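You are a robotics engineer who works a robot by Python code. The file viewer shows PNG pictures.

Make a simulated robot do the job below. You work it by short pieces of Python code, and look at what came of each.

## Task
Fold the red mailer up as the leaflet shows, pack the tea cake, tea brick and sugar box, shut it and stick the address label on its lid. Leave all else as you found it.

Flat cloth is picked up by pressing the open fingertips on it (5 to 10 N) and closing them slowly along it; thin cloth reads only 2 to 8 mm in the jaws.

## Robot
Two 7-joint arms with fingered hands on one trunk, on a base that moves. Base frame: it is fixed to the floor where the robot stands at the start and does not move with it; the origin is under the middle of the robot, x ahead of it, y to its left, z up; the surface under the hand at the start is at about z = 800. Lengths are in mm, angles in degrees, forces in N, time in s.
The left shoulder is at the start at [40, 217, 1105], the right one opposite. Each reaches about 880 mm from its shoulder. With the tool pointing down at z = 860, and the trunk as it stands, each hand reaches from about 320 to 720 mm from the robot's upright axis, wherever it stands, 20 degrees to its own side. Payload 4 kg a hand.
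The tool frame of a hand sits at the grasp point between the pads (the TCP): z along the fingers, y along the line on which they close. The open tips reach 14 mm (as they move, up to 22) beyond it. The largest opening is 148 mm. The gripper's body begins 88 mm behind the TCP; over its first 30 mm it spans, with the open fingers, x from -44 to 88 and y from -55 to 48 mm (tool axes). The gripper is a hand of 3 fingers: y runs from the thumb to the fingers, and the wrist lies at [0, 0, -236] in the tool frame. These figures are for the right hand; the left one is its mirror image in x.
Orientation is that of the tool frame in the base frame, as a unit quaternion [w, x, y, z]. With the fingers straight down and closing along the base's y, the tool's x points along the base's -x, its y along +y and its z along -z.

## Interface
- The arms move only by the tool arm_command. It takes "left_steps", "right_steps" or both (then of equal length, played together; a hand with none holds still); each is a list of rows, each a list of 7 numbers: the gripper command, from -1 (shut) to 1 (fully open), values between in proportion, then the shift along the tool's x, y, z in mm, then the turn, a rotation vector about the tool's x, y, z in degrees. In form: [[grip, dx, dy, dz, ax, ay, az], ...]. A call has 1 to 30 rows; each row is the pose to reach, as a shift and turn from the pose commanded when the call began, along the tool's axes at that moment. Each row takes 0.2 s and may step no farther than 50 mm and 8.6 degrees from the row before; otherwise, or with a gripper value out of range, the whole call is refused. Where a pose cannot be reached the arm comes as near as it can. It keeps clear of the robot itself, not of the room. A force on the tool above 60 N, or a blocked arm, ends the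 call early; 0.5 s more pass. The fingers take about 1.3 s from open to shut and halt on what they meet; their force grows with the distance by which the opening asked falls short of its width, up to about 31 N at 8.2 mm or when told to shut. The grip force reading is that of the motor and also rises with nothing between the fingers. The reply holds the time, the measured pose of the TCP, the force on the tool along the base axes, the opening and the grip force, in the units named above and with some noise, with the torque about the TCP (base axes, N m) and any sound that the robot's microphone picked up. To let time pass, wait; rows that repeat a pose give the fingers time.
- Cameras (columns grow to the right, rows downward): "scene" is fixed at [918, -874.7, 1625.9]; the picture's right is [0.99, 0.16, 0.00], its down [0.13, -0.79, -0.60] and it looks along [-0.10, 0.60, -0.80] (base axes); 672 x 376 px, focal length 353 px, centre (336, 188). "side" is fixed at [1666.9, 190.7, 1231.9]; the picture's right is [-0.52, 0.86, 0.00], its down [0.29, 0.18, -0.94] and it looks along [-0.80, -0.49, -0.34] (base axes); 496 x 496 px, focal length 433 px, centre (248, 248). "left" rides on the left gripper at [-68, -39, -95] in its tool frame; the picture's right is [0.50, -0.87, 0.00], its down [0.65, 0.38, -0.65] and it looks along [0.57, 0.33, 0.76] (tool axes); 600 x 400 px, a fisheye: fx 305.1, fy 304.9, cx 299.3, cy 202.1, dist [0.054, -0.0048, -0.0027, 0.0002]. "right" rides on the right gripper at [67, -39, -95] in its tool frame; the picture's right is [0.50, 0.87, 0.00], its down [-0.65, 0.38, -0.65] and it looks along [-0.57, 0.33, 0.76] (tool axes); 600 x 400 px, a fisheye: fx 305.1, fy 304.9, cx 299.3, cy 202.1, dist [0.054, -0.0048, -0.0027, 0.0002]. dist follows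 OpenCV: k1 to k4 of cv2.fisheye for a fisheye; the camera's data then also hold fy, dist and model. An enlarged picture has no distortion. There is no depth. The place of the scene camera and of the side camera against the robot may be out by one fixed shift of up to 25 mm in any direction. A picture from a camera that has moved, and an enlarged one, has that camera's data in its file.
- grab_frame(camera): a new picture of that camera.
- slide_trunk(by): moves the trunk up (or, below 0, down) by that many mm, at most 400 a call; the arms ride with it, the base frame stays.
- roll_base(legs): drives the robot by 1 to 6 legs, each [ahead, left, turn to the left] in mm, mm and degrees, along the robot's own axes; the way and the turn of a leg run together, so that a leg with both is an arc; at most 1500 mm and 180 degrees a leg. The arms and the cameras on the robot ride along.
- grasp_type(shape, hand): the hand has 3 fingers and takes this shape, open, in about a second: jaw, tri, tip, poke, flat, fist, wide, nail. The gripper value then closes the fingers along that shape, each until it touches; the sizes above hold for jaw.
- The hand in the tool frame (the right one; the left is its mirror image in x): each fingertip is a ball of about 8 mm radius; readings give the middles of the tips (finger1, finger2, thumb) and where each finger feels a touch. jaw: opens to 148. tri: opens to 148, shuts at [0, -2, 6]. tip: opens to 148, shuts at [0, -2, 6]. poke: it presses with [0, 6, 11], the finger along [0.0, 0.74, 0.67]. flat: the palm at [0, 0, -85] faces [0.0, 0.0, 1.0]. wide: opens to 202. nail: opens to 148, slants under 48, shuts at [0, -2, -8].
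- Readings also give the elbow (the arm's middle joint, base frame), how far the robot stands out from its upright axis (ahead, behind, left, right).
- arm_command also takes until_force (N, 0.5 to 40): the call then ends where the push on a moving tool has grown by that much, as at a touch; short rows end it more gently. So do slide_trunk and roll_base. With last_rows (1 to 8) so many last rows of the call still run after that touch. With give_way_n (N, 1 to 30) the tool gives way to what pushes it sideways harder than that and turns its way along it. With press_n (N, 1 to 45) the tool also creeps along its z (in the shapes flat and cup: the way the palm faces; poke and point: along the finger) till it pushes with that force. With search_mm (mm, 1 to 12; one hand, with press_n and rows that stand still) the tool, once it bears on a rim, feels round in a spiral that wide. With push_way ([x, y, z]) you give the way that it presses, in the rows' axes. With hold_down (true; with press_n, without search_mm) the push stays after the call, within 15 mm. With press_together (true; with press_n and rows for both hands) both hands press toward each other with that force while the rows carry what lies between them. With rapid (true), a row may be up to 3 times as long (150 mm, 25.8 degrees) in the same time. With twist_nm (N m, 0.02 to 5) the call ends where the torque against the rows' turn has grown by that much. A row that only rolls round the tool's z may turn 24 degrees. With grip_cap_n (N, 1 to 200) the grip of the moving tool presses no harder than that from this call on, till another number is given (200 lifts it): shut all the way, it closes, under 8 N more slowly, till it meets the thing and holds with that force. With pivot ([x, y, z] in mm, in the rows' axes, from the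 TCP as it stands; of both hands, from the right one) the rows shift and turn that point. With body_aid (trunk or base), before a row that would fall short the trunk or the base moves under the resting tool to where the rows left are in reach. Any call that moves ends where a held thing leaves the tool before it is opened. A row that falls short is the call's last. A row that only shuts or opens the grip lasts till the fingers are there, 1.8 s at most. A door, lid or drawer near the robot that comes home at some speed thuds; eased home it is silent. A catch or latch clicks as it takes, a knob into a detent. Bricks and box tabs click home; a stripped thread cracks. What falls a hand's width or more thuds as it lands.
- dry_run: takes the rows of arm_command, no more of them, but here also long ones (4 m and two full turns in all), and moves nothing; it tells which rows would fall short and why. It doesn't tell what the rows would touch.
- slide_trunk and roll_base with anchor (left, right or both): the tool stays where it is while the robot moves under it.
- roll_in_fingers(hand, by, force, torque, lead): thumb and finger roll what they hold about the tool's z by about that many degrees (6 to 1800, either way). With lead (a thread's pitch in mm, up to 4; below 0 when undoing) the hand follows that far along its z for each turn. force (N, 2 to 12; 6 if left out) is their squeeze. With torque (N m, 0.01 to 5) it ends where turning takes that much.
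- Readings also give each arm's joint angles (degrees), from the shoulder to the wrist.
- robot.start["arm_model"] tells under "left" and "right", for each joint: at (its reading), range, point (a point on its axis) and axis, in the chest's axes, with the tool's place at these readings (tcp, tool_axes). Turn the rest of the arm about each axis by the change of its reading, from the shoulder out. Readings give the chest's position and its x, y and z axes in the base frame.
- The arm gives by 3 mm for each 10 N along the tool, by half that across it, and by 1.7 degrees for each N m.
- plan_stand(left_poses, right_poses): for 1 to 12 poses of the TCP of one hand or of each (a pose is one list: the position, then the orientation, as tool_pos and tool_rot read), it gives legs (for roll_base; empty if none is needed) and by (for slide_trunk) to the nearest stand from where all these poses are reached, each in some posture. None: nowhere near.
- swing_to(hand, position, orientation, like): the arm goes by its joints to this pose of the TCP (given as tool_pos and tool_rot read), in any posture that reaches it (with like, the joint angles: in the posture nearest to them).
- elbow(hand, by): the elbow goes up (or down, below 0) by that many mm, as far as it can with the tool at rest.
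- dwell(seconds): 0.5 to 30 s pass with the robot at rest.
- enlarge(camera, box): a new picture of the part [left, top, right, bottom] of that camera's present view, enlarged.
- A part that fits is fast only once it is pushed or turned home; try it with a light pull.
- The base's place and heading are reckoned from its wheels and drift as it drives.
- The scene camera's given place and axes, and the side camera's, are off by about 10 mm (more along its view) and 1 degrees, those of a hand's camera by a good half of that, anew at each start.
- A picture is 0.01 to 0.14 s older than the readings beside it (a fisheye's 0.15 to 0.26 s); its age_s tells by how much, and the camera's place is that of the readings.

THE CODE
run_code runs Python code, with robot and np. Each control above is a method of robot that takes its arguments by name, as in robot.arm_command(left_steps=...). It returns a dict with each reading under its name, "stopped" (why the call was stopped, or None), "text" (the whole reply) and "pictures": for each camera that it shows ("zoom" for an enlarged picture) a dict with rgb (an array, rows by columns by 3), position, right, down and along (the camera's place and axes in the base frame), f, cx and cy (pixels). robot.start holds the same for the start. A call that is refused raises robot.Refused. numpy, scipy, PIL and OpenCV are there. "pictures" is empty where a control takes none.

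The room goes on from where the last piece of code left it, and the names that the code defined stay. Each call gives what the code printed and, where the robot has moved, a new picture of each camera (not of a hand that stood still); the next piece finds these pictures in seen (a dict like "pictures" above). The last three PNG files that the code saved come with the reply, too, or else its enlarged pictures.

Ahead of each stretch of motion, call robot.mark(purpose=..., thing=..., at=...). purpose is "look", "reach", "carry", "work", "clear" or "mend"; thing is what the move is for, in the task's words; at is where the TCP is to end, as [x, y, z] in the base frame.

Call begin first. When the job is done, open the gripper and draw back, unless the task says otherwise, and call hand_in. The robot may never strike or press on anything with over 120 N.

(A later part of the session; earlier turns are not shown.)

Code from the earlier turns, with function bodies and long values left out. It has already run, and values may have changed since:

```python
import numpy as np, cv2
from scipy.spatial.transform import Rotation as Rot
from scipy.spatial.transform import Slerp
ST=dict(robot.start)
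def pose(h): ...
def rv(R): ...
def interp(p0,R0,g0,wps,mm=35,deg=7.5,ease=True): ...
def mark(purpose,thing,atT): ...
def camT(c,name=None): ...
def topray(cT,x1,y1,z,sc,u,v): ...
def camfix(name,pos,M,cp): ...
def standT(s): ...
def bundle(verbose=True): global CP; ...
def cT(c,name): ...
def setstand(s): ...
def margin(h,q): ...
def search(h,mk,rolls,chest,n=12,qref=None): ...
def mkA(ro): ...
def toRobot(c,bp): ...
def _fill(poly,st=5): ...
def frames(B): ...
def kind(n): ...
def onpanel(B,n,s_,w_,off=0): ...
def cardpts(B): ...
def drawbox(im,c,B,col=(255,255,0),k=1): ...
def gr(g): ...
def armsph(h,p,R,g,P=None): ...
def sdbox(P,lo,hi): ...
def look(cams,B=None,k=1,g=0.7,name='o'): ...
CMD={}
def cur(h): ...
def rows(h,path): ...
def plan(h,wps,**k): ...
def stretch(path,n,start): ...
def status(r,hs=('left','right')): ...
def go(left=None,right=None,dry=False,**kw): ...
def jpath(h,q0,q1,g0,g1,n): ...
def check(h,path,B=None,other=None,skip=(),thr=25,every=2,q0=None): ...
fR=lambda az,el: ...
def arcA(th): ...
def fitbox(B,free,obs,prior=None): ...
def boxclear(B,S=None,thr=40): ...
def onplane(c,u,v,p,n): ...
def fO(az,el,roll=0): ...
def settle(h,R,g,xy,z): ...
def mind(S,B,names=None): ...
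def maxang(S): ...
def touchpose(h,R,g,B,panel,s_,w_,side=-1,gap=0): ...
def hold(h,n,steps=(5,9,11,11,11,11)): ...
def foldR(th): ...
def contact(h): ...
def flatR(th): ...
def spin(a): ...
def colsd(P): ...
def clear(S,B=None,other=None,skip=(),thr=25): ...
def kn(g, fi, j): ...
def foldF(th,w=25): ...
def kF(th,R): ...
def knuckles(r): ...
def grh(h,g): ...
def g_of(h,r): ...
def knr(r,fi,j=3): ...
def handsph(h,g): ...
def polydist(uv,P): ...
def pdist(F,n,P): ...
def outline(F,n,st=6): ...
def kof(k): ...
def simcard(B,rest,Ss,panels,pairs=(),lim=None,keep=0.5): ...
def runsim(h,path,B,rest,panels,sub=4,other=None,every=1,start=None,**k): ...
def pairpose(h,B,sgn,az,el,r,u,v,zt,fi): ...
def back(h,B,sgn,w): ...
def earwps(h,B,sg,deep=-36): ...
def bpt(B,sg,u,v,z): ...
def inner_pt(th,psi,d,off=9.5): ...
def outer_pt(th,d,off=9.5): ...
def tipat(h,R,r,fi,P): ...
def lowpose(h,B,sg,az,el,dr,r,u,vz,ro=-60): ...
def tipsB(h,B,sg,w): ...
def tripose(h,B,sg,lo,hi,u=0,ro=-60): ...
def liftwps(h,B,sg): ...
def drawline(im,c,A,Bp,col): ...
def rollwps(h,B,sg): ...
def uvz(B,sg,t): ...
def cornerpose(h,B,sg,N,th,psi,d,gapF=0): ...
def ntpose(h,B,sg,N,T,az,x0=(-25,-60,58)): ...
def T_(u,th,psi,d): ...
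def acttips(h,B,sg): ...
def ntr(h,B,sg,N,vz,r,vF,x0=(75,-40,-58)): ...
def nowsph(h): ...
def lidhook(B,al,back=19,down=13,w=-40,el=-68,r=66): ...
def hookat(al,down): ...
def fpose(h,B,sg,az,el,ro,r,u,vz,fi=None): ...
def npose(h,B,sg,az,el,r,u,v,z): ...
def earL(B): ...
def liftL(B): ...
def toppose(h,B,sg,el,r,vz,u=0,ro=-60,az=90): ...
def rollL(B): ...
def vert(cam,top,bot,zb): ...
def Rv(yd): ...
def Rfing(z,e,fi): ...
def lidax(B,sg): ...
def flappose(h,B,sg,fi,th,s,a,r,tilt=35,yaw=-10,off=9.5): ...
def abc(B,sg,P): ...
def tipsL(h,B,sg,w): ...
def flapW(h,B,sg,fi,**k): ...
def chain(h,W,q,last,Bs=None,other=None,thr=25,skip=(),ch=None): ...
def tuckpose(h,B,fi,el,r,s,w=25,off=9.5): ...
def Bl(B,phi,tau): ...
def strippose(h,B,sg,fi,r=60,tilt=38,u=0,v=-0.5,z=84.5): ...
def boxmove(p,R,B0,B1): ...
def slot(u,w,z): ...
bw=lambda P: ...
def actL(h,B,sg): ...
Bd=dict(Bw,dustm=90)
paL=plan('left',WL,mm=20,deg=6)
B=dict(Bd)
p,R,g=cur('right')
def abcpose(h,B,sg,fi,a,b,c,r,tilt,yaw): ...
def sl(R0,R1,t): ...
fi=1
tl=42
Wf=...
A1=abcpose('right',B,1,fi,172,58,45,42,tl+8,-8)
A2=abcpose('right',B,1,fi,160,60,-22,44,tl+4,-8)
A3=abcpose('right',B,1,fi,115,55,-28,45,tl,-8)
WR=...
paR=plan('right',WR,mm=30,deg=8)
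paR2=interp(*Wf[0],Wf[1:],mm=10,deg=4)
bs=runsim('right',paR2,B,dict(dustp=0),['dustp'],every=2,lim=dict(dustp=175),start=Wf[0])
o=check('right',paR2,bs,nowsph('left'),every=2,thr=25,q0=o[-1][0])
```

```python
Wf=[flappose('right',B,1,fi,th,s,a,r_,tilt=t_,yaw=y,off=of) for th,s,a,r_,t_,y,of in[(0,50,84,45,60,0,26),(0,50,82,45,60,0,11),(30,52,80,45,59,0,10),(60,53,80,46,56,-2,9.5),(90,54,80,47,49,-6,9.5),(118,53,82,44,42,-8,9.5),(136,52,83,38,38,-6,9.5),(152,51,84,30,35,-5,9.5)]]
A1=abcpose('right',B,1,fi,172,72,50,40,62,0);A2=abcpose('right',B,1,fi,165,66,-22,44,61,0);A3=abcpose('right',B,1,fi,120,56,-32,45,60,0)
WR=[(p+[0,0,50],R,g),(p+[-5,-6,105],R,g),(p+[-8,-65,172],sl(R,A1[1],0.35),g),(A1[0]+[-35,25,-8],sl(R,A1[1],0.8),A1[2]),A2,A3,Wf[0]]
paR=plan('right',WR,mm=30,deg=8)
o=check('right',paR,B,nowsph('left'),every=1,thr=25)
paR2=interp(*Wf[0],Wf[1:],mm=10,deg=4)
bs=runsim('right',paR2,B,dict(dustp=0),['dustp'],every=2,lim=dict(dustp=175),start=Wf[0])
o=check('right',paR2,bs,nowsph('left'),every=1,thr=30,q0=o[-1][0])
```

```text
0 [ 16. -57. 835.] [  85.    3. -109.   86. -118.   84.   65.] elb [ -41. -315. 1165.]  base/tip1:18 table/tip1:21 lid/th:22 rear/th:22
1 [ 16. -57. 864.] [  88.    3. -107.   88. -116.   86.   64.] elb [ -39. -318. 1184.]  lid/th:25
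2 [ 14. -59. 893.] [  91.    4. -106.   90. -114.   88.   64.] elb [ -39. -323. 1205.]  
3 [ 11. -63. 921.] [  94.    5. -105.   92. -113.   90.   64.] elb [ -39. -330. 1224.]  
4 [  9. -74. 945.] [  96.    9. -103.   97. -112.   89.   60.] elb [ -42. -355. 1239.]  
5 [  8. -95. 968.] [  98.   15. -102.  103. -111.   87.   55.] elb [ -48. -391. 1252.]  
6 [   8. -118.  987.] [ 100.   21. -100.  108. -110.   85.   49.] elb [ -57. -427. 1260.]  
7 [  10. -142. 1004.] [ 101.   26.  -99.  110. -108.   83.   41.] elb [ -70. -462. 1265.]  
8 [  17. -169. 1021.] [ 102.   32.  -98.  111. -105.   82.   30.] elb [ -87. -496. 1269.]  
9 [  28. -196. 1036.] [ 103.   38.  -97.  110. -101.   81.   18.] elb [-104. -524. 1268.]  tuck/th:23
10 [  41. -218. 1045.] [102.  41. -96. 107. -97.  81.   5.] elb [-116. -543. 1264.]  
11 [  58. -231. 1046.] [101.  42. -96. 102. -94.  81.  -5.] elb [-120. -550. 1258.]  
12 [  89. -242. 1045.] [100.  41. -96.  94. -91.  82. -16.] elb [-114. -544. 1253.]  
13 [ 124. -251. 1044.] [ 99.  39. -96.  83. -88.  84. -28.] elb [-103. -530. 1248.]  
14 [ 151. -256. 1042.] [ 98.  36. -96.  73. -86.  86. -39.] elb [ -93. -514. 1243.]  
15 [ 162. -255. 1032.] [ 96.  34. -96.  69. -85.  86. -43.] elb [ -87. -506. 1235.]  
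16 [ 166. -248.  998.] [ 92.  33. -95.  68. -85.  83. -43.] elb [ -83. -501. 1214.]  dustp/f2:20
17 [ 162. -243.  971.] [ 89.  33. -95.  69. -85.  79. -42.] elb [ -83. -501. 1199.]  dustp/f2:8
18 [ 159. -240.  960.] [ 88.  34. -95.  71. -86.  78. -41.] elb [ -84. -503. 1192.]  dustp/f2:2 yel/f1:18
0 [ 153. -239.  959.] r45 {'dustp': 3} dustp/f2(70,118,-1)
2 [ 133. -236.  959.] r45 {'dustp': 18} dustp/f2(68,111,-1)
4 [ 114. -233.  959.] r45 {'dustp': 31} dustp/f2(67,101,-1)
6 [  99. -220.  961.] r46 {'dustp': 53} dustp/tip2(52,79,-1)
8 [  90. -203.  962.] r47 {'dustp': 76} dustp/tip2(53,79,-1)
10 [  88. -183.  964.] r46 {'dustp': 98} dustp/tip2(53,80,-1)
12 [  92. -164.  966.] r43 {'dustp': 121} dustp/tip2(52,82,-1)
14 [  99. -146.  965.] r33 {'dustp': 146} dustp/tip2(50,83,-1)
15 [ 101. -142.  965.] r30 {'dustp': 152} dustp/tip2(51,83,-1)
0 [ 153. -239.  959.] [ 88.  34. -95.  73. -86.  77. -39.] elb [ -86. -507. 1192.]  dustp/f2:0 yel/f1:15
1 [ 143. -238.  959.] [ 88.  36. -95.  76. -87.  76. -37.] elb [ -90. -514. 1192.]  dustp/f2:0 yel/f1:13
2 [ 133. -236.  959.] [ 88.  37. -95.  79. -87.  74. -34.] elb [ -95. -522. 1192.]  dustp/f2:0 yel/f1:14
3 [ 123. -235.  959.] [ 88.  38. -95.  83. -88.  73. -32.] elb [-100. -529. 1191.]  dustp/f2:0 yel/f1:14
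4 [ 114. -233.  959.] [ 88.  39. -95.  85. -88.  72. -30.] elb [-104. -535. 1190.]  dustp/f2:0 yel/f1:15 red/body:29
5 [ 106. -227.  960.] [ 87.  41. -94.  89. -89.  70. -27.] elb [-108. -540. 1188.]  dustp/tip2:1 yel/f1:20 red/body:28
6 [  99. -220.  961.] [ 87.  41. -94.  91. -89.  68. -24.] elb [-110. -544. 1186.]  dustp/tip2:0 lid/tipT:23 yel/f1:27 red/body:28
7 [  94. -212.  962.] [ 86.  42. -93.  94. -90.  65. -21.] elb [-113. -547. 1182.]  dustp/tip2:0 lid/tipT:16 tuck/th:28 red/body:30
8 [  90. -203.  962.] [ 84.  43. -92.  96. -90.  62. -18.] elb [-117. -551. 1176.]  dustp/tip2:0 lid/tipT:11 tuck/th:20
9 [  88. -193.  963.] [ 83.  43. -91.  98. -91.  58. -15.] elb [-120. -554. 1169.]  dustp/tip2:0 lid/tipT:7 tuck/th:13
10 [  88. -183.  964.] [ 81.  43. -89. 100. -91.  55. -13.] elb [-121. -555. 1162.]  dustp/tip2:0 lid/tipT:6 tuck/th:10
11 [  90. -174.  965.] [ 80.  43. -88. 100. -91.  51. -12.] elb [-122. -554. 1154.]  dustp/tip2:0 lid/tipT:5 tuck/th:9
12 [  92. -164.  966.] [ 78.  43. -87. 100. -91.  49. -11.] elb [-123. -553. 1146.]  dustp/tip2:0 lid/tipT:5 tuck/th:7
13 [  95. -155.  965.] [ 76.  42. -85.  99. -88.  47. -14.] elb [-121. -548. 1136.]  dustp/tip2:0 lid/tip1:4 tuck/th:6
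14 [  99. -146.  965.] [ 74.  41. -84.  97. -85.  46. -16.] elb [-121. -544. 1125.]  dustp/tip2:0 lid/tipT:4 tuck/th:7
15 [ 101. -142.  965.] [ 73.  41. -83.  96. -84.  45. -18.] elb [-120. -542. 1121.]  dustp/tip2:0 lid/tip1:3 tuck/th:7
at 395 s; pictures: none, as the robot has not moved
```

```python
def abcpose(h,B,sg,fi,a,b,c,r,tilt,yaw,ro=0):
    o,ea,eb,ec=lidax(B,sg);t,y,q=np.radians([tilt,yaw,ro]);z=-np.sin(t)*ea+np.cos(t)*(-np.cos(y)*eb+np.sin(y)*ec)
    return tipat(h,Rfing(z,np.cos(q)*ec+np.sin(q)*(np.sin(t)*eb-np.cos(t)*ea),fi),r,fi,o+a*ea+b*eb+c*ec)
def fl2(h,B,sg,fi,th,s,a,r,tilt,yaw,off,ro):
    T=np.radians(th);return abcpose(h,B,sg,fi,a,s*np.cos(T)+off*np.sin(T),s*np.sin(T)-off*np.cos(T),r,tilt,yaw,ro)
Wf=[fl2('right',B,1,fi,*x) for x in[(0,56,76,45,58,8,26,22),(0,56,74,45,58,8,10,22),(30,55,73,45,58,5,10,16),(60,55,74,46,56,0,9.5,6),(90,54,77,47,49,-6,9.5,0),(118,53,81,44,42,-8,9.5,0),(136,52,83,38,38,-6,9.5,0),(152,51,84,30,35,-5,9.5,0)]]
A1=abcpose('right',B,1,fi,172,82,50,40,62,0,10);A2=abcpose('right',B,1,fi,162,78,-22,44,60,6,18);A3=abcpose('right',B,1,fi,118,64,-34,45,58,8,22)
WR=[(p+[0,0,50],R,g),(p+[-5,-6,105],R,g),(p+[-8,-65,172],sl(R,A1[1],0.35),g),(A1[0]+[-35,25,-8],sl(R,A1[1],0.8),A1[2]),A2,A3,Wf[0]]
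paR=plan('right',WR,mm=30,deg=8)
o=check('right',paR,B,nowsph('left'),every=1,thr=25)
paR2=interp(*Wf[0],Wf[1:],mm=10,deg=4)
bs=runsim('right',paR2,B,dict(dustp=0),['dustp'],every=1,lim=dict(dustp=175),start=Wf[0])
o=check('right',paR2,bs,nowsph('left'),every=1,thr=30,q0=o[-1][0])
```

```text
0 [ 16. -57. 836.] [  85.    3. -109.   86. -118.   84.   65.] elb [ -41. -315. 1165.]  base/tip1:18 table/tip1:21 lid/th:23 rear/th:23
1 [ 16. -57. 865.] [  88.    3. -107.   88. -116.   86.   64.] elb [ -39. -318. 1185.]  lid/th:25
2 [ 14. -59. 895.] [  91.    4. -106.   90. -114.   88.   64.] elb [ -39. -323. 1206.]  
3 [ 11. -63. 923.] [  94.    5. -105.   92. -113.   90.   64.] elb [ -39. -330. 1225.]  
4 [  9. -76. 947.] [  97.   10. -103.   98. -112.   88.   59.] elb [ -42. -358. 1241.]  
5 [  8. -97. 969.] [  99.   15. -102.  104. -112.   86.   53.] elb [ -48. -393. 1254.]  
6 [   8. -121.  988.] [ 100.   21. -101.  108. -110.   84.   46.] elb [ -59. -430. 1263.]  
7 [  10. -145. 1006.] [ 102.   27. -100.  111. -108.   82.   37.] elb [ -72. -466. 1269.]  
8 [  17. -173. 1024.] [ 103.   33.  -99.  112. -105.   81.   25.] elb [ -90. -501. 1272.]  
9 [  28. -201. 1039.] [ 104.   38.  -98.  110. -100.   80.   11.] elb [-108. -529. 1272.]  
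10 [  40. -222. 1048.] [103.  42. -97. 107. -96.  80.  -2.] elb [-120. -548. 1268.]  
11 [  57. -234. 1049.] [102.  43. -97. 102. -93.  80. -15.] elb [-123. -553. 1261.]  
12 [  89. -244. 1048.] [100.  41. -97.  92. -89.  82. -30.] elb [-115. -545. 1255.]  
13 [ 125. -251. 1046.] [ 99.  38. -96.  80. -86.  85. -47.] elb [-102. -527. 1249.]  
14 [ 152. -255. 1044.] [ 97.  34. -96.  69. -83.  89. -61.] elb [ -88. -507. 1243.]  
15 [ 163. -250. 1029.] [ 95.  32. -96.  64. -82.  90. -69.] elb [ -80. -494. 1231.]  
16 [ 167. -239.  997.] [ 91.  30. -95.  62. -81.  87. -72.] elb [ -75. -485. 1210.]  dustp/f2:23
17 [ 162. -232.  969.] [ 89.  31. -95.  63. -82.  83. -70.] elb [ -75. -486. 1194.]  dustp/f2:16
18 [ 157. -230.  958.] [ 87.  31. -95.  65. -82.  82. -69.] elb [ -77. -488. 1188.]  dustp/f2:12
0 [ 152. -229.  958.] r45 {'dustp': 0}
1 [ 142. -228.  957.] r45 {'dustp': 2} dustp/f2(68,90,-1)
2 [ 132. -226.  957.] r45 {'dustp': 11} dustp/f2(67,89,-1)
3 [ 122. -225.  957.] r45 {'dustp': 21} dustp/f2(64,85,-1)
4 [ 113. -224.  957.] r45 {'dustp': 31} dustp/tip2(55,73,-1)
5 [ 105. -220.  957.] r45 {'dustp': 42} dustp/tip2(55,73,-1)
6 [  97. -215.  957.] r46 {'dustp': 53} dustp/tip2(55,73,-1)
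7 [  93. -209.  958.] r46 {'dustp': 64} dustp/tip2(54,74,-1)
8 [  89. -201.  959.] r47 {'dustp': 75} dustp/tip2(54,75,-1)
9 [  88. -192.  960.] r47 {'dustp': 88} dustp/tip2(54,76,-1)
10 [  88. -183.  962.] r46 {'dustp': 98} dustp/tip2(52,78,-1)
11 [  90. -173.  964.] r45 {'dustp': 110} dustp/tip2(52,80,-1)
12 [  92. -164.  965.] r43 {'dustp': 121} dustp/tip2(52,81,-1)
13 [  95. -155.  965.] r39 {'dustp': 132} dustp/tip2(51,82,-1)
14 [  99. -146.  965.] r33 {'dustp': 146} dustp/tip2(50,83,-1)
15 [ 101. -142.  965.] r30 {'dustp': 152} dustp/tip2(51,84,-1)
0 [ 152. -229.  958.] [ 87.  32. -95.  67. -82.  81. -67.] elb [ -79. -493. 1188.]  dustp/f2:7
1 [ 142. -228.  957.] [ 87.  33. -95.  71. -83.  79. -65.] elb [ -83. -501. 1188.]  dustp/f2:0
2 [ 132. -226.  957.] [ 87.  35. -95.  75. -83.  77. -59.] elb [ -88. -510. 1188.]  dustp/f2:0 yel/f1:28
3 [ 122. -225.  957.] [ 87.  36. -95.  79. -84.  75. -54.] elb [ -93. -518. 1188.]  dustp/f2:0 yel/f1:25
4 [ 113. -224.  957.] [ 87.  38. -95.  83. -85.  73. -49.] elb [ -98. -526. 1188.]  dustp/tip2:0 yel/f1:25 lid/tipT:25
5 [ 105. -220.  957.] [ 87.  39. -95.  87. -86.  71. -41.] elb [-103. -533. 1187.]  dustp/tip2:0 lid/tipT:19 yel/f1:24 red/body:29
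6 [  97. -215.  957.] [ 87.  40. -94.  90. -87.  68. -34.] elb [-107. -539. 1186.]  dustp/tip2:0 lid/tipT:14 tuck/th:25 yel/f1:26
7 [  93. -209.  958.] [ 86.  41. -94.  93. -88.  65. -27.] elb [-111. -544. 1183.]  dustp/tip2:0 lid/tipT:11 tuck/th:22
8 [  89. -201.  959.] [ 85.  42. -93.  96. -89.  61. -22.] elb [-116. -550. 1176.]  dustp/tip2:0 lid/tipT:8 tuck/th:17
9 [  88. -192.  960.] [ 83.  43. -92.  98. -90.  57. -16.] elb [-119. -553. 1171.]  dustp/tip2:0 lid/tipT:7 tuck/th:13
10 [  88. -183.  962.] [ 82.  43. -91. 100. -90.  53. -13.] elb [-121. -555. 1164.]  dustp/tip2:0 lid/tipT:6 tuck/th:10
11 [  90. -173.  964.] [ 80.  43. -90. 100. -91.  50. -11.] elb [-122. -554. 1157.]  dustp/tip2:0 lid/tipT:5 tuck/th:9
12 [  92. -164.  965.] [ 79.  43. -88. 100. -90.  47. -11.] elb [-122. -553. 1149.]  dustp/tip2:0 lid/tipT:5 tuck/th:7
13 [  95. -155.  965.] [ 77.  42. -87.  99. -87.  46. -14.] elb [-121. -548. 1139.]  dustp/tip2:0 lid/tip1:4 tuck/th:6
14 [  99. -146.  965.] [ 74.  41. -85.  97. -84.  45. -17.] elb [-120. -544. 1129.]  dustp/tip2:0 lid/tipT:4 tuck/th:7
15 [ 101. -142.  965.] [ 74.  41. -84.  96. -83.  44. -18.] elb [-119. -542. 1124.]  dustp/tip2:0 lid/tip1:3 tuck/th:7
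at 395 s; pictures: none, as the robot has not moved
```

```python
mark('reach','right dust flap of the lid',Wf[0][0])
r=go(right=paR[:7])
CMD.pop('right',None)
if not r['stopped']: r=go(right=paR[7:])
print(actL('right',B,1),tipsL('right',B,1,Wf[0]))
cs=look([('scene',[260,70,420,270]),('right',None),('side',[150,120,350,320])],B,k=1,g=0.55)
```

```text
t=397.3 stopped: None [] {'left_touch': [None, [41.9, 29.1, 10.6], [-5.4, -57.6, 13.3]]}
  right p [   7.3 -124.3  978. ] z [  7.  17. -98.] F [-0.   0.4 -0.2] M [0.0, 0.01, 0.04] w 62.1 gf 0.1 q [ 100.   22. -101.  110. -112.   83.   48.] elb [ -54. -436. 1257.]
t=400.6 stopped: None [] {'left_touch': [None, [42.0, 28.4, 10.6], [-4.7, -56.1, 12.8]]}
  right p [ 157.1 -228.3  956.3] z [ -5.  54. -84.] F [0.5 0.5 0. ] M [0.01, -0.0, 0.06] w 72.9 gf 0.0 q [ 87.  32. -94.  68. -84.  81. -66.] elb [ -73. -498. 1185.]
[[63.7, 60.2, -101.7], [74.9, 53.8, -27.0], [103.9, 0.1, -73.1]] (65 62 -103) (76 56 -26) (105 2 -74)
at 401 s; pictures: scene, right, side, o0.png, o1.png, o2.png
```

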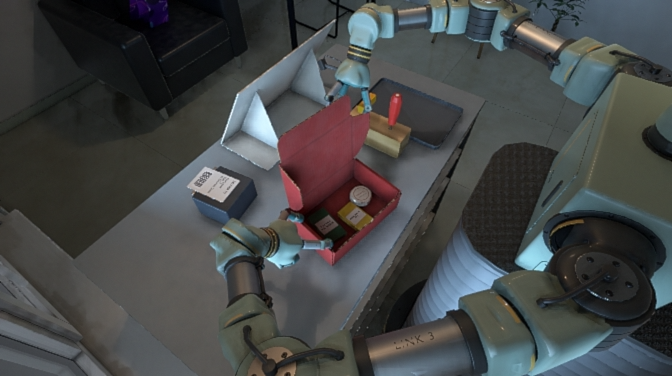

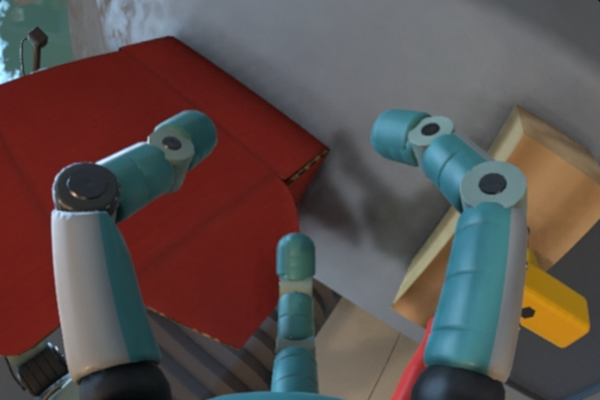

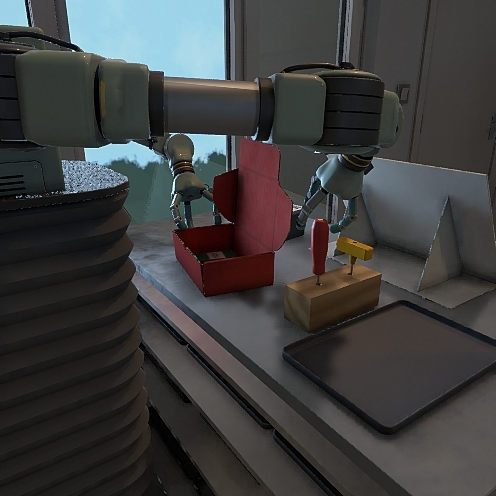

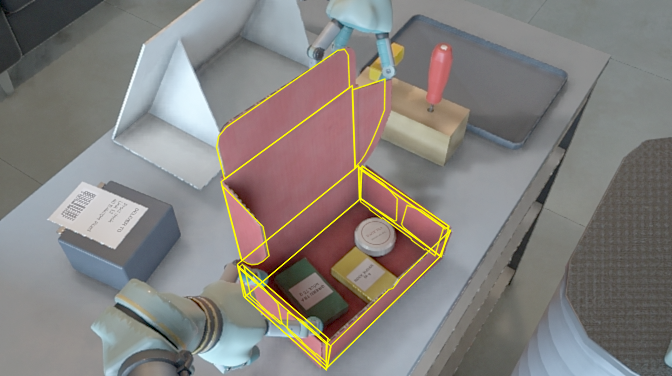

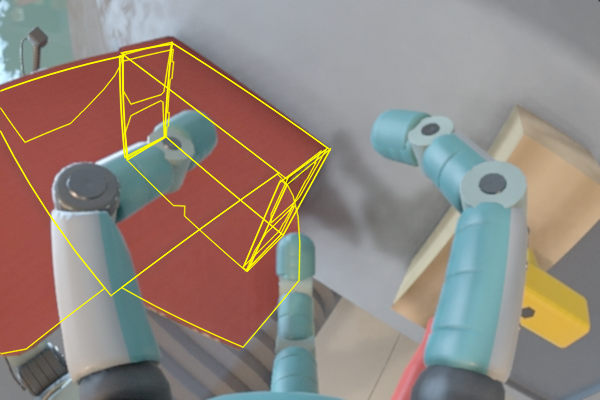

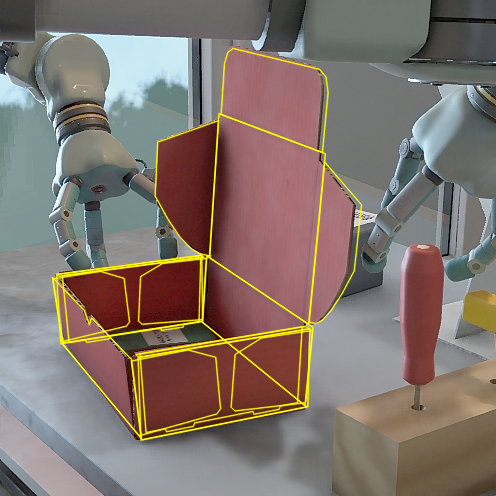

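```python
mark('work','right dust flap of the lid',Wf[-1][0])
r=go(right=paR2[:8])
print(actL('right',B,1))
cs=look([('scene',[260,70,420,270]),('right',None),('side',[150,120,350,320])],dict(B,dustp=64),k=1,g=0.55)
```

```text
t=402.9 stopped: None [] {'left_touch': [None, [41.2, 28.0, 10.6], [-4.7, -56.1, 12.8]], 'right_touch': [None, [-59.3, 29.9, -8.5], None]}
  right p [  92.2 -208.1  959.4] z [  4.  57. -82.] F [ 1.6 -2.8 -0.3] M [0.0, 0.04, 0.2] w 75.6 gf 0.1 q [ 86.  42. -92.  95. -90.  66. -26.] elb [-110. -551. 1180.]
[[57.5, 59.8, -27.0], [74.8, 32.9, 45.7], [102.0, -5.2, -19.5]]
at 403 s; pictures: scene, right, side, o0.png, o1.png, o2.png
```

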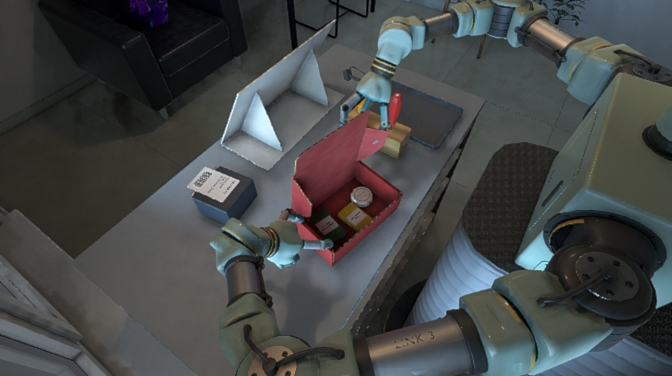

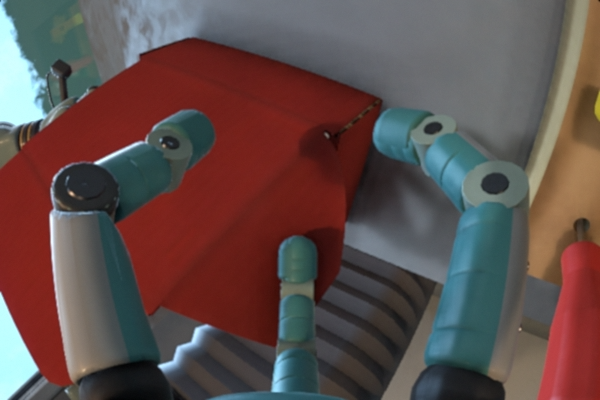

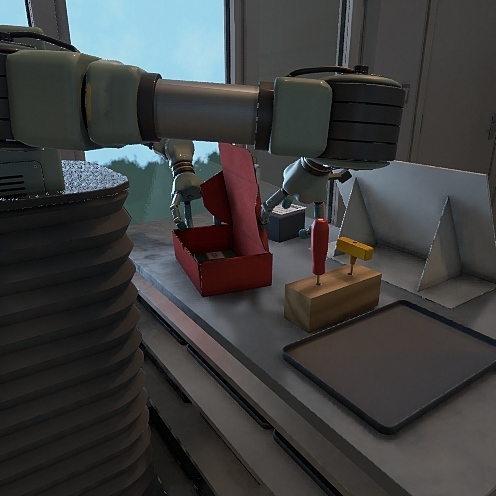

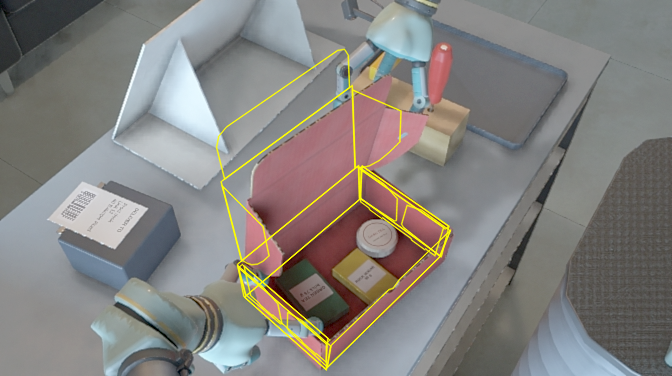

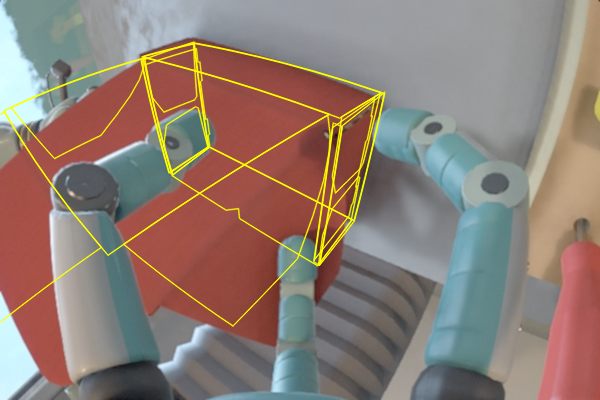

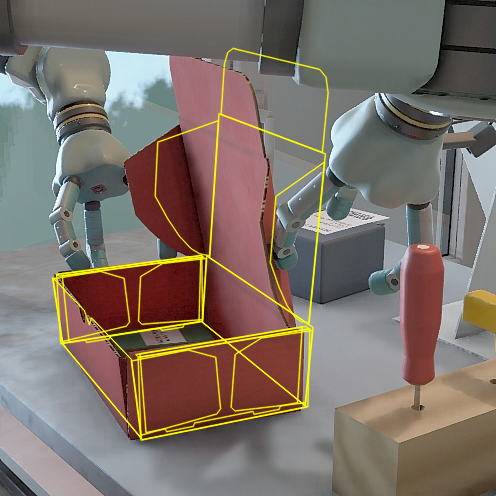

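```python
cs=look([('scene',[280,95,420,235]),('side',[160,135,320,305]),('right',None)],None,k=2,g=0.55)
```

```text
at 403 s; pictures: o0.png, o1.png, o2.png
```

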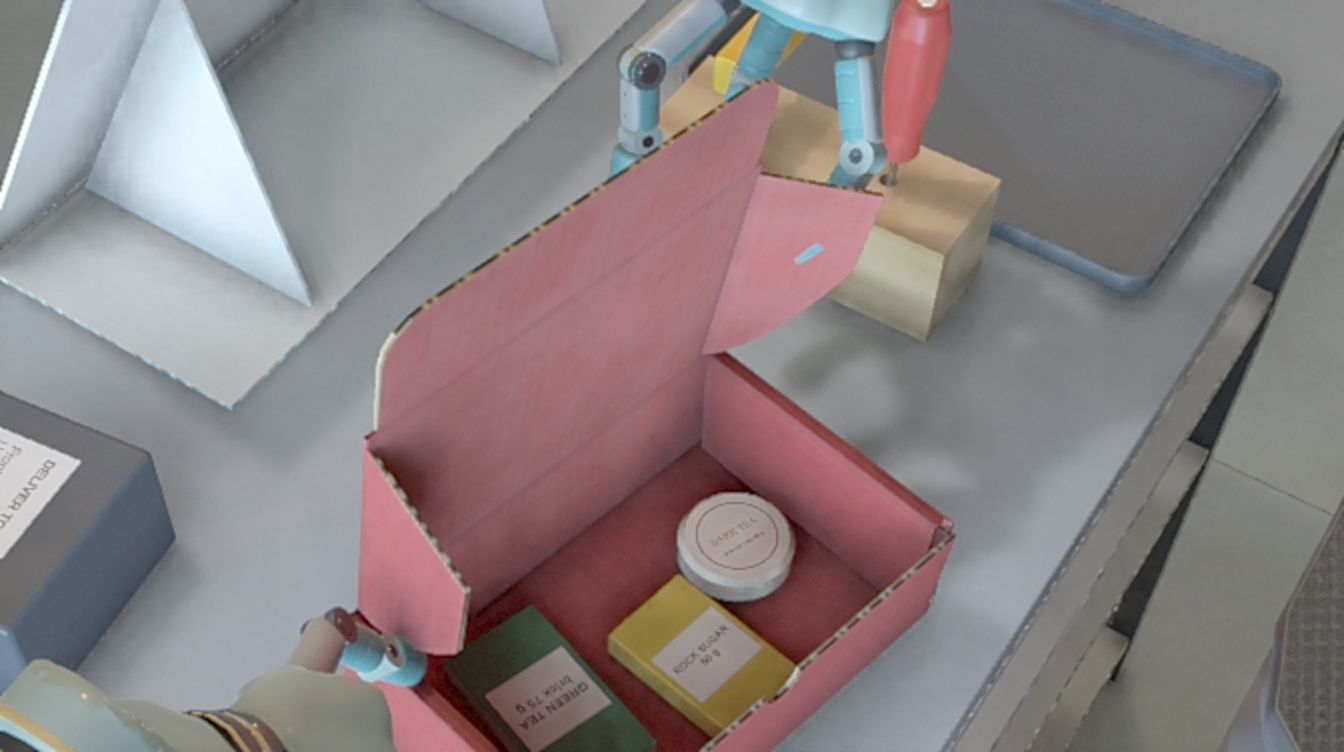

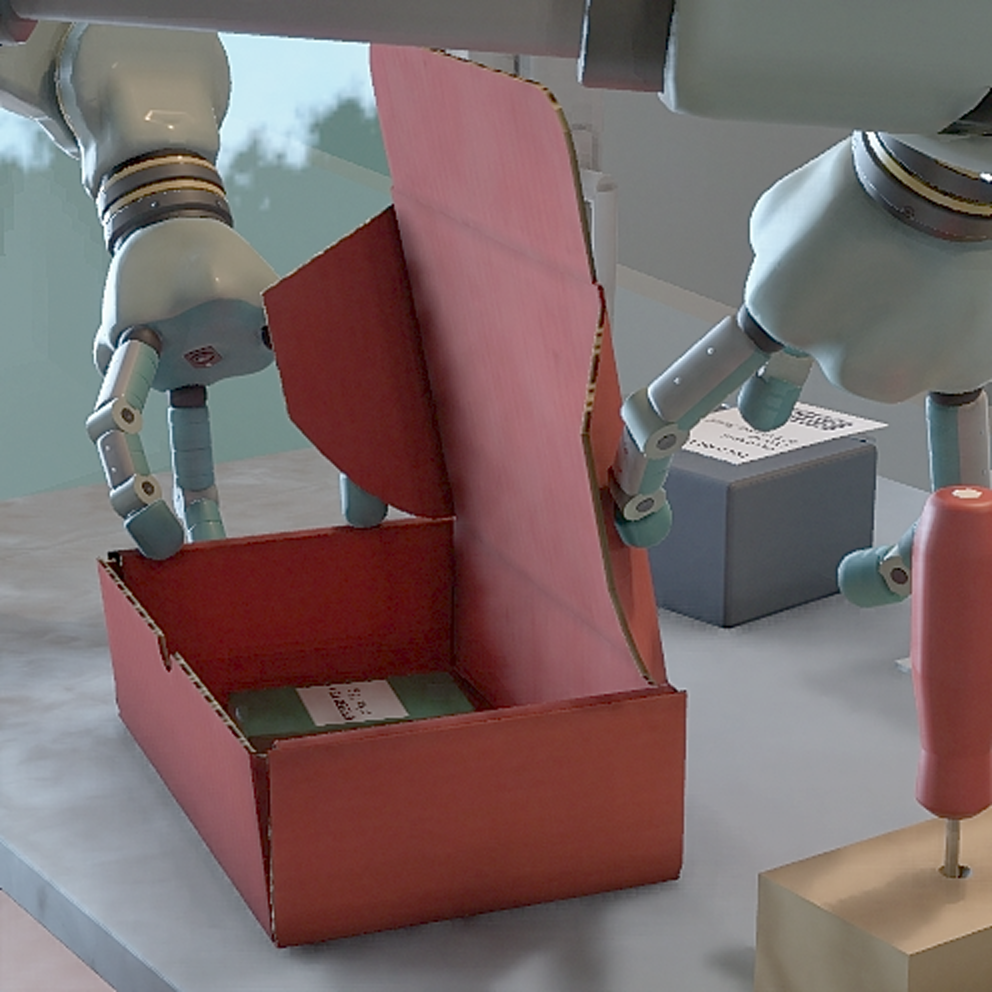

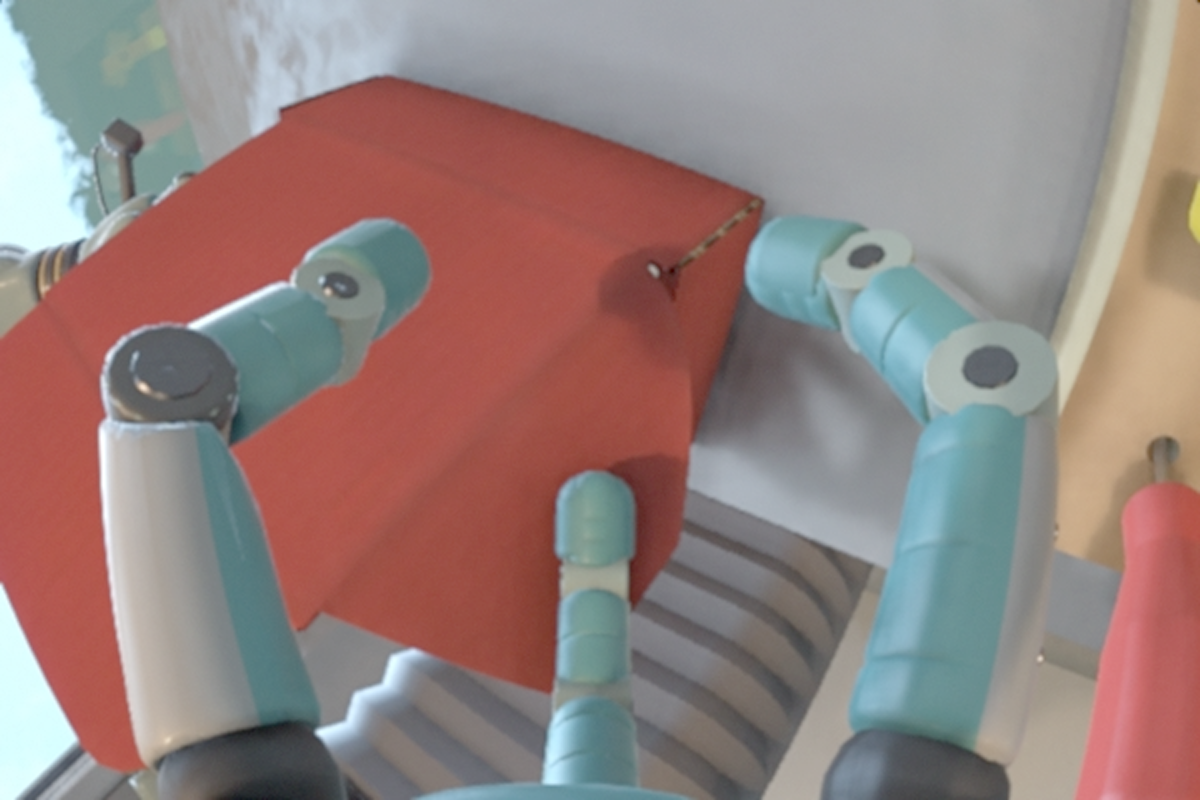

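```python
c_,s_,r_=cs
obs=[(s_,279/2,946/2,'sidep',-1.5,80,-1.5),(s_,680/2,877/2,'sidep',-1.5,-80,-1.5),(s_,270/2,750/2,'sidep',75,80,-1.5),(s_,685/2,692/2,'sidep',75,-80,-1.5),(s_,99/2,561/2,'front',73.5,-119,-1),(s_,252/2,753/2,'front',73.5,119,-1),(s_,586/2,433/2,'dustp',65,123),(s_,607/2,565/2,'dustp',65,68),(s_,600/2,286/2,'lid',152,111.3),(s_,263/2,294/2,'dustm',65,123),(s_,290/2,417/2,'dustm',65,68),(s_,393/2,205/2,'dustm',0,145),(s_,652/2,686/2,'lid',0,111.3),
(c_,955/2,534/2,'front',73.5,119),(c_,366/2,436/2,'lid',152,-111.3),(c_,467/2,591/2,'dustm',65,123),(c_,881/2,196/2,'dustp',65,123),(c_,852/2,272/2,'dustp',65,68),(c_,704/2,353/2,'lid',0,111.3),
(r_,302/2,628/2,'lid',152,111.3),(r_,683/2,537/2,'dustp',65,68),(r_,762/2,200/2,'sidep',-1.5,-80,-1.5),(r_,655/2,268/2,'lid',0,111.3)]
B1=fitbox(dict(B,dustp=40,lid=12,rear=92),['x','y','yaw','front','rear','lid','dustm','dustp'],obs)
print(actL('right',B1,1),acttips('left',B1,-1))
p,R=pose('right');print('touch',abc(B1,1,p+R@np.array(ST['right_touch'][1])) if 'right_touch' in ST and ST['right_touch'][1] else None)
```

```text
{'x': np.float64(25.3), 'y': np.float64(-48.5), 'yaw': np.float64(167.6), 'front': np.float64(85.5), 'rear': np.float64(92.5), 'lid': np.float64(6.8), 'dustm': np.float64(90.5), 'dustp': np.float64(32.8)} res [1.7 0.5 0.8 0.7 1.3 0.6 0.8 6.1 1.6 1.3 2.  1.3 3.1 3.8 3.3 1.1 2.3 1.8 5.4 3.  5.5 4.5 1.1]
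[[46.2, 56.5, -58.6], [80.6, 32.7, 9.1], [91.6, -8.3, -59.0]] [[-12.7, 57.1, 33.8], [-55.0, -3.4, 81.8], [34.9, -0.9, 83.7]]
touch [98.6 40.  25.3]
at 403 s; pictures: none, as the robot has not moved
```

```python
B=dict(B1,yaw=168.0,rear=87.5,lid=1,dustp=60);BOX=B
print(actL('right',B,1))
Wf=[fl2('right',B,1,fi,*x) for x in[(72,52,76,46,53,-3,9.5,3),(92,54,78,47,48,-6,9.5,0)]]
pa=plan('right',Wf,mm=8,deg=3.5)
o=check('right',pa,None,nowsph('left'),every=1,thr=30)
```

```text
[[56.2, 57.3, -41.3], [77.2, 33.1, 31.4], [100.9, -7.6, -33.6]]
0 [  88. -208.  958.] [ 85.  42. -92.  97. -91.  64. -23.] elb [-112. -552. 1176.]  red/body:29
1 [  82. -205.  959.] [ 85.  44. -92. 100. -94.  61. -17.] elb [-118. -558. 1176.]  
2 [  77. -202.  960.] [ 84.  45. -92. 104. -97.  59. -12.] elb [-121. -563. 1175.]  
3 [  75. -197.  961.] [ 83.  45. -91. 105. -98.  56.  -8.] elb [-125. -566. 1170.]  
4 [  74. -190.  961.] [  82.   46.  -91.  107. -100.   53.   -4.] elb [-127. -568. 1164.]  
5 [  74. -187.  962.] [  81.   46.  -90.  107. -100.   52.   -3.] elb [-127. -568. 1162.]
at 403 s; pictures: none, as the robot has not moved
```

```python
Wf=[fl2('right',B,1,fi,*x) for x in[(72,44,77,46,53,-3,9.5,3),(95,49,79,47,47,-6,9.5,0)]]
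pa=plan('right',Wf,mm=7,deg=3.5);print([w[0] for w in pa])
r=go(right=pa)
print(actL('right',B,1))
cs=look([('scene',[280,95,420,235]),('side',[160,135,320,305]),('right',None)],dict(B,dustp=95),k=1,g=0.55)
```

```text
[array([  90.3, -206.5,  958.7]), array([  86.8, -202.6,  960.2]), array([  83.9, -198.2,  961.1]), array([  81.4, -193.3,  961.8]), array([  79.3, -187.8,  962.3]), array([  78.6, -185.4,  962.3])]
t=404.8 stopped: None [] {'left_touch': [None, None, [-2.9, -50.4, 9.7]], 'right_touch': [None, [-58.9, 31.7, -8.0], None]}
  right p [  77.1 -183.4  964. ] z [ 19.  65. -73.] F [ 1.7 -3.4  0.5] M [0.02, 0.05, 0.17] w 77.6 gf 0.1 q [ 84.  46. -92. 107. -98.  51.  -3.] elb [-127. -569. 1167.]
[[57.1, 35.6, -18.9], [79.8, 2.9, 52.7], [110.8, -22.6, -18.0]]
at 405 s; pictures: scene, right, side, o0.png, o1.png, o2.png
```

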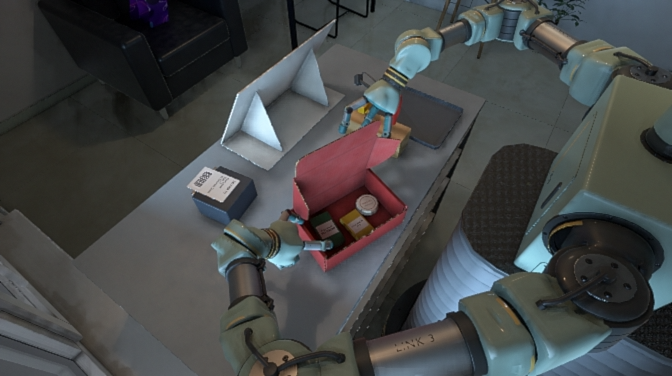

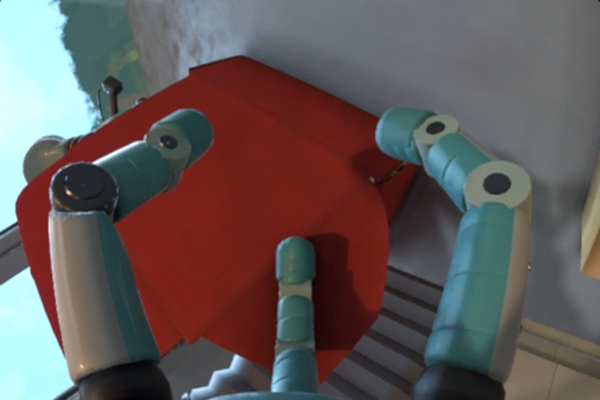

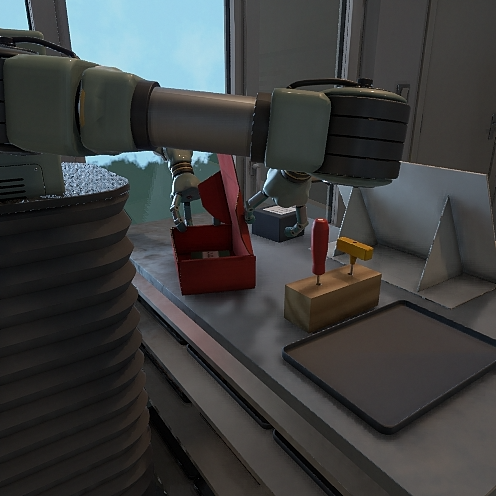

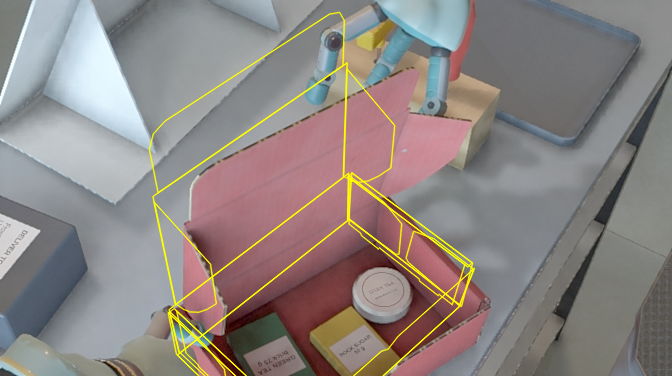

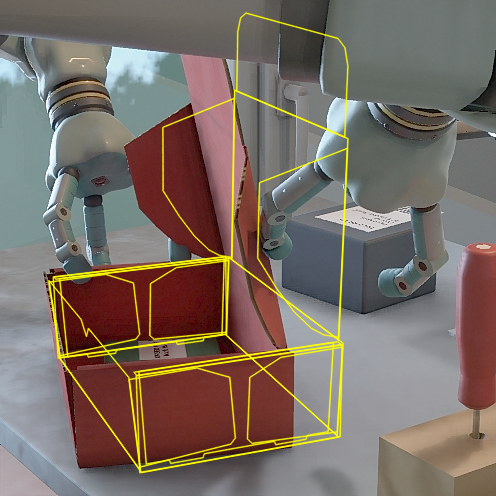

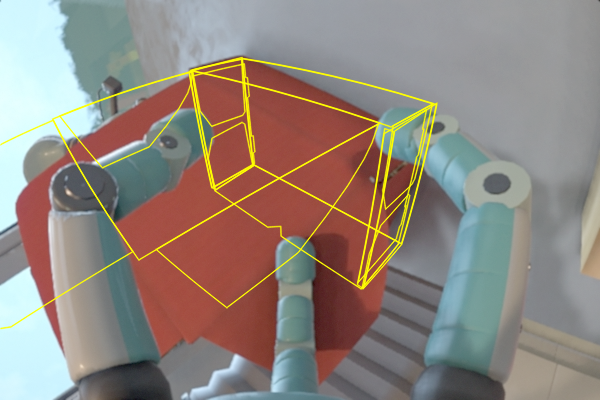

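```python
status(r)
print(ST['left_fingertips'],[l for l in r['text'].split('\n') if 'press' in l])
cs=look([('scene',[270,110,420,280]),('side',[150,135,320,305]),('left',None)],None,k=2,g=0.55)
```

```text
t=404.8 stopped: None [] {'left_touch': [None, None, [-2.9, -50.4, 9.7]], 'right_touch': [None, [-58.9, 31.7, -8.0], None]}
  left p [ 44.4  95.1 870.1] z [ -8. -62. -78.] F [-0.8  1.8 17.7] M [-0.57, -0.71, 0.01] w 85.9 gf 0.1 q [  81.   52. -103.   89.  -72.   65.  -40.] elb [-162.  377. 1154.]
  right p [  77.1 -183.4  964. ] z [ 19.  65. -73.] F [ 1.7 -3.4  0.5] M [0.02, 0.05, 0.17] w 77.6 gf 0.1 q [ 84.  46. -92. 107. -98.  51.  -3.] elb [-127. -569. 1167.]
[[-44.2, 26.2, 6.0], [44.2, 26.5, 6.3], [0.4, -50.0, 4.9]] ['left_still pressing with: 18']
at 405 s; pictures: o0.png, o1.png, o2.png
```

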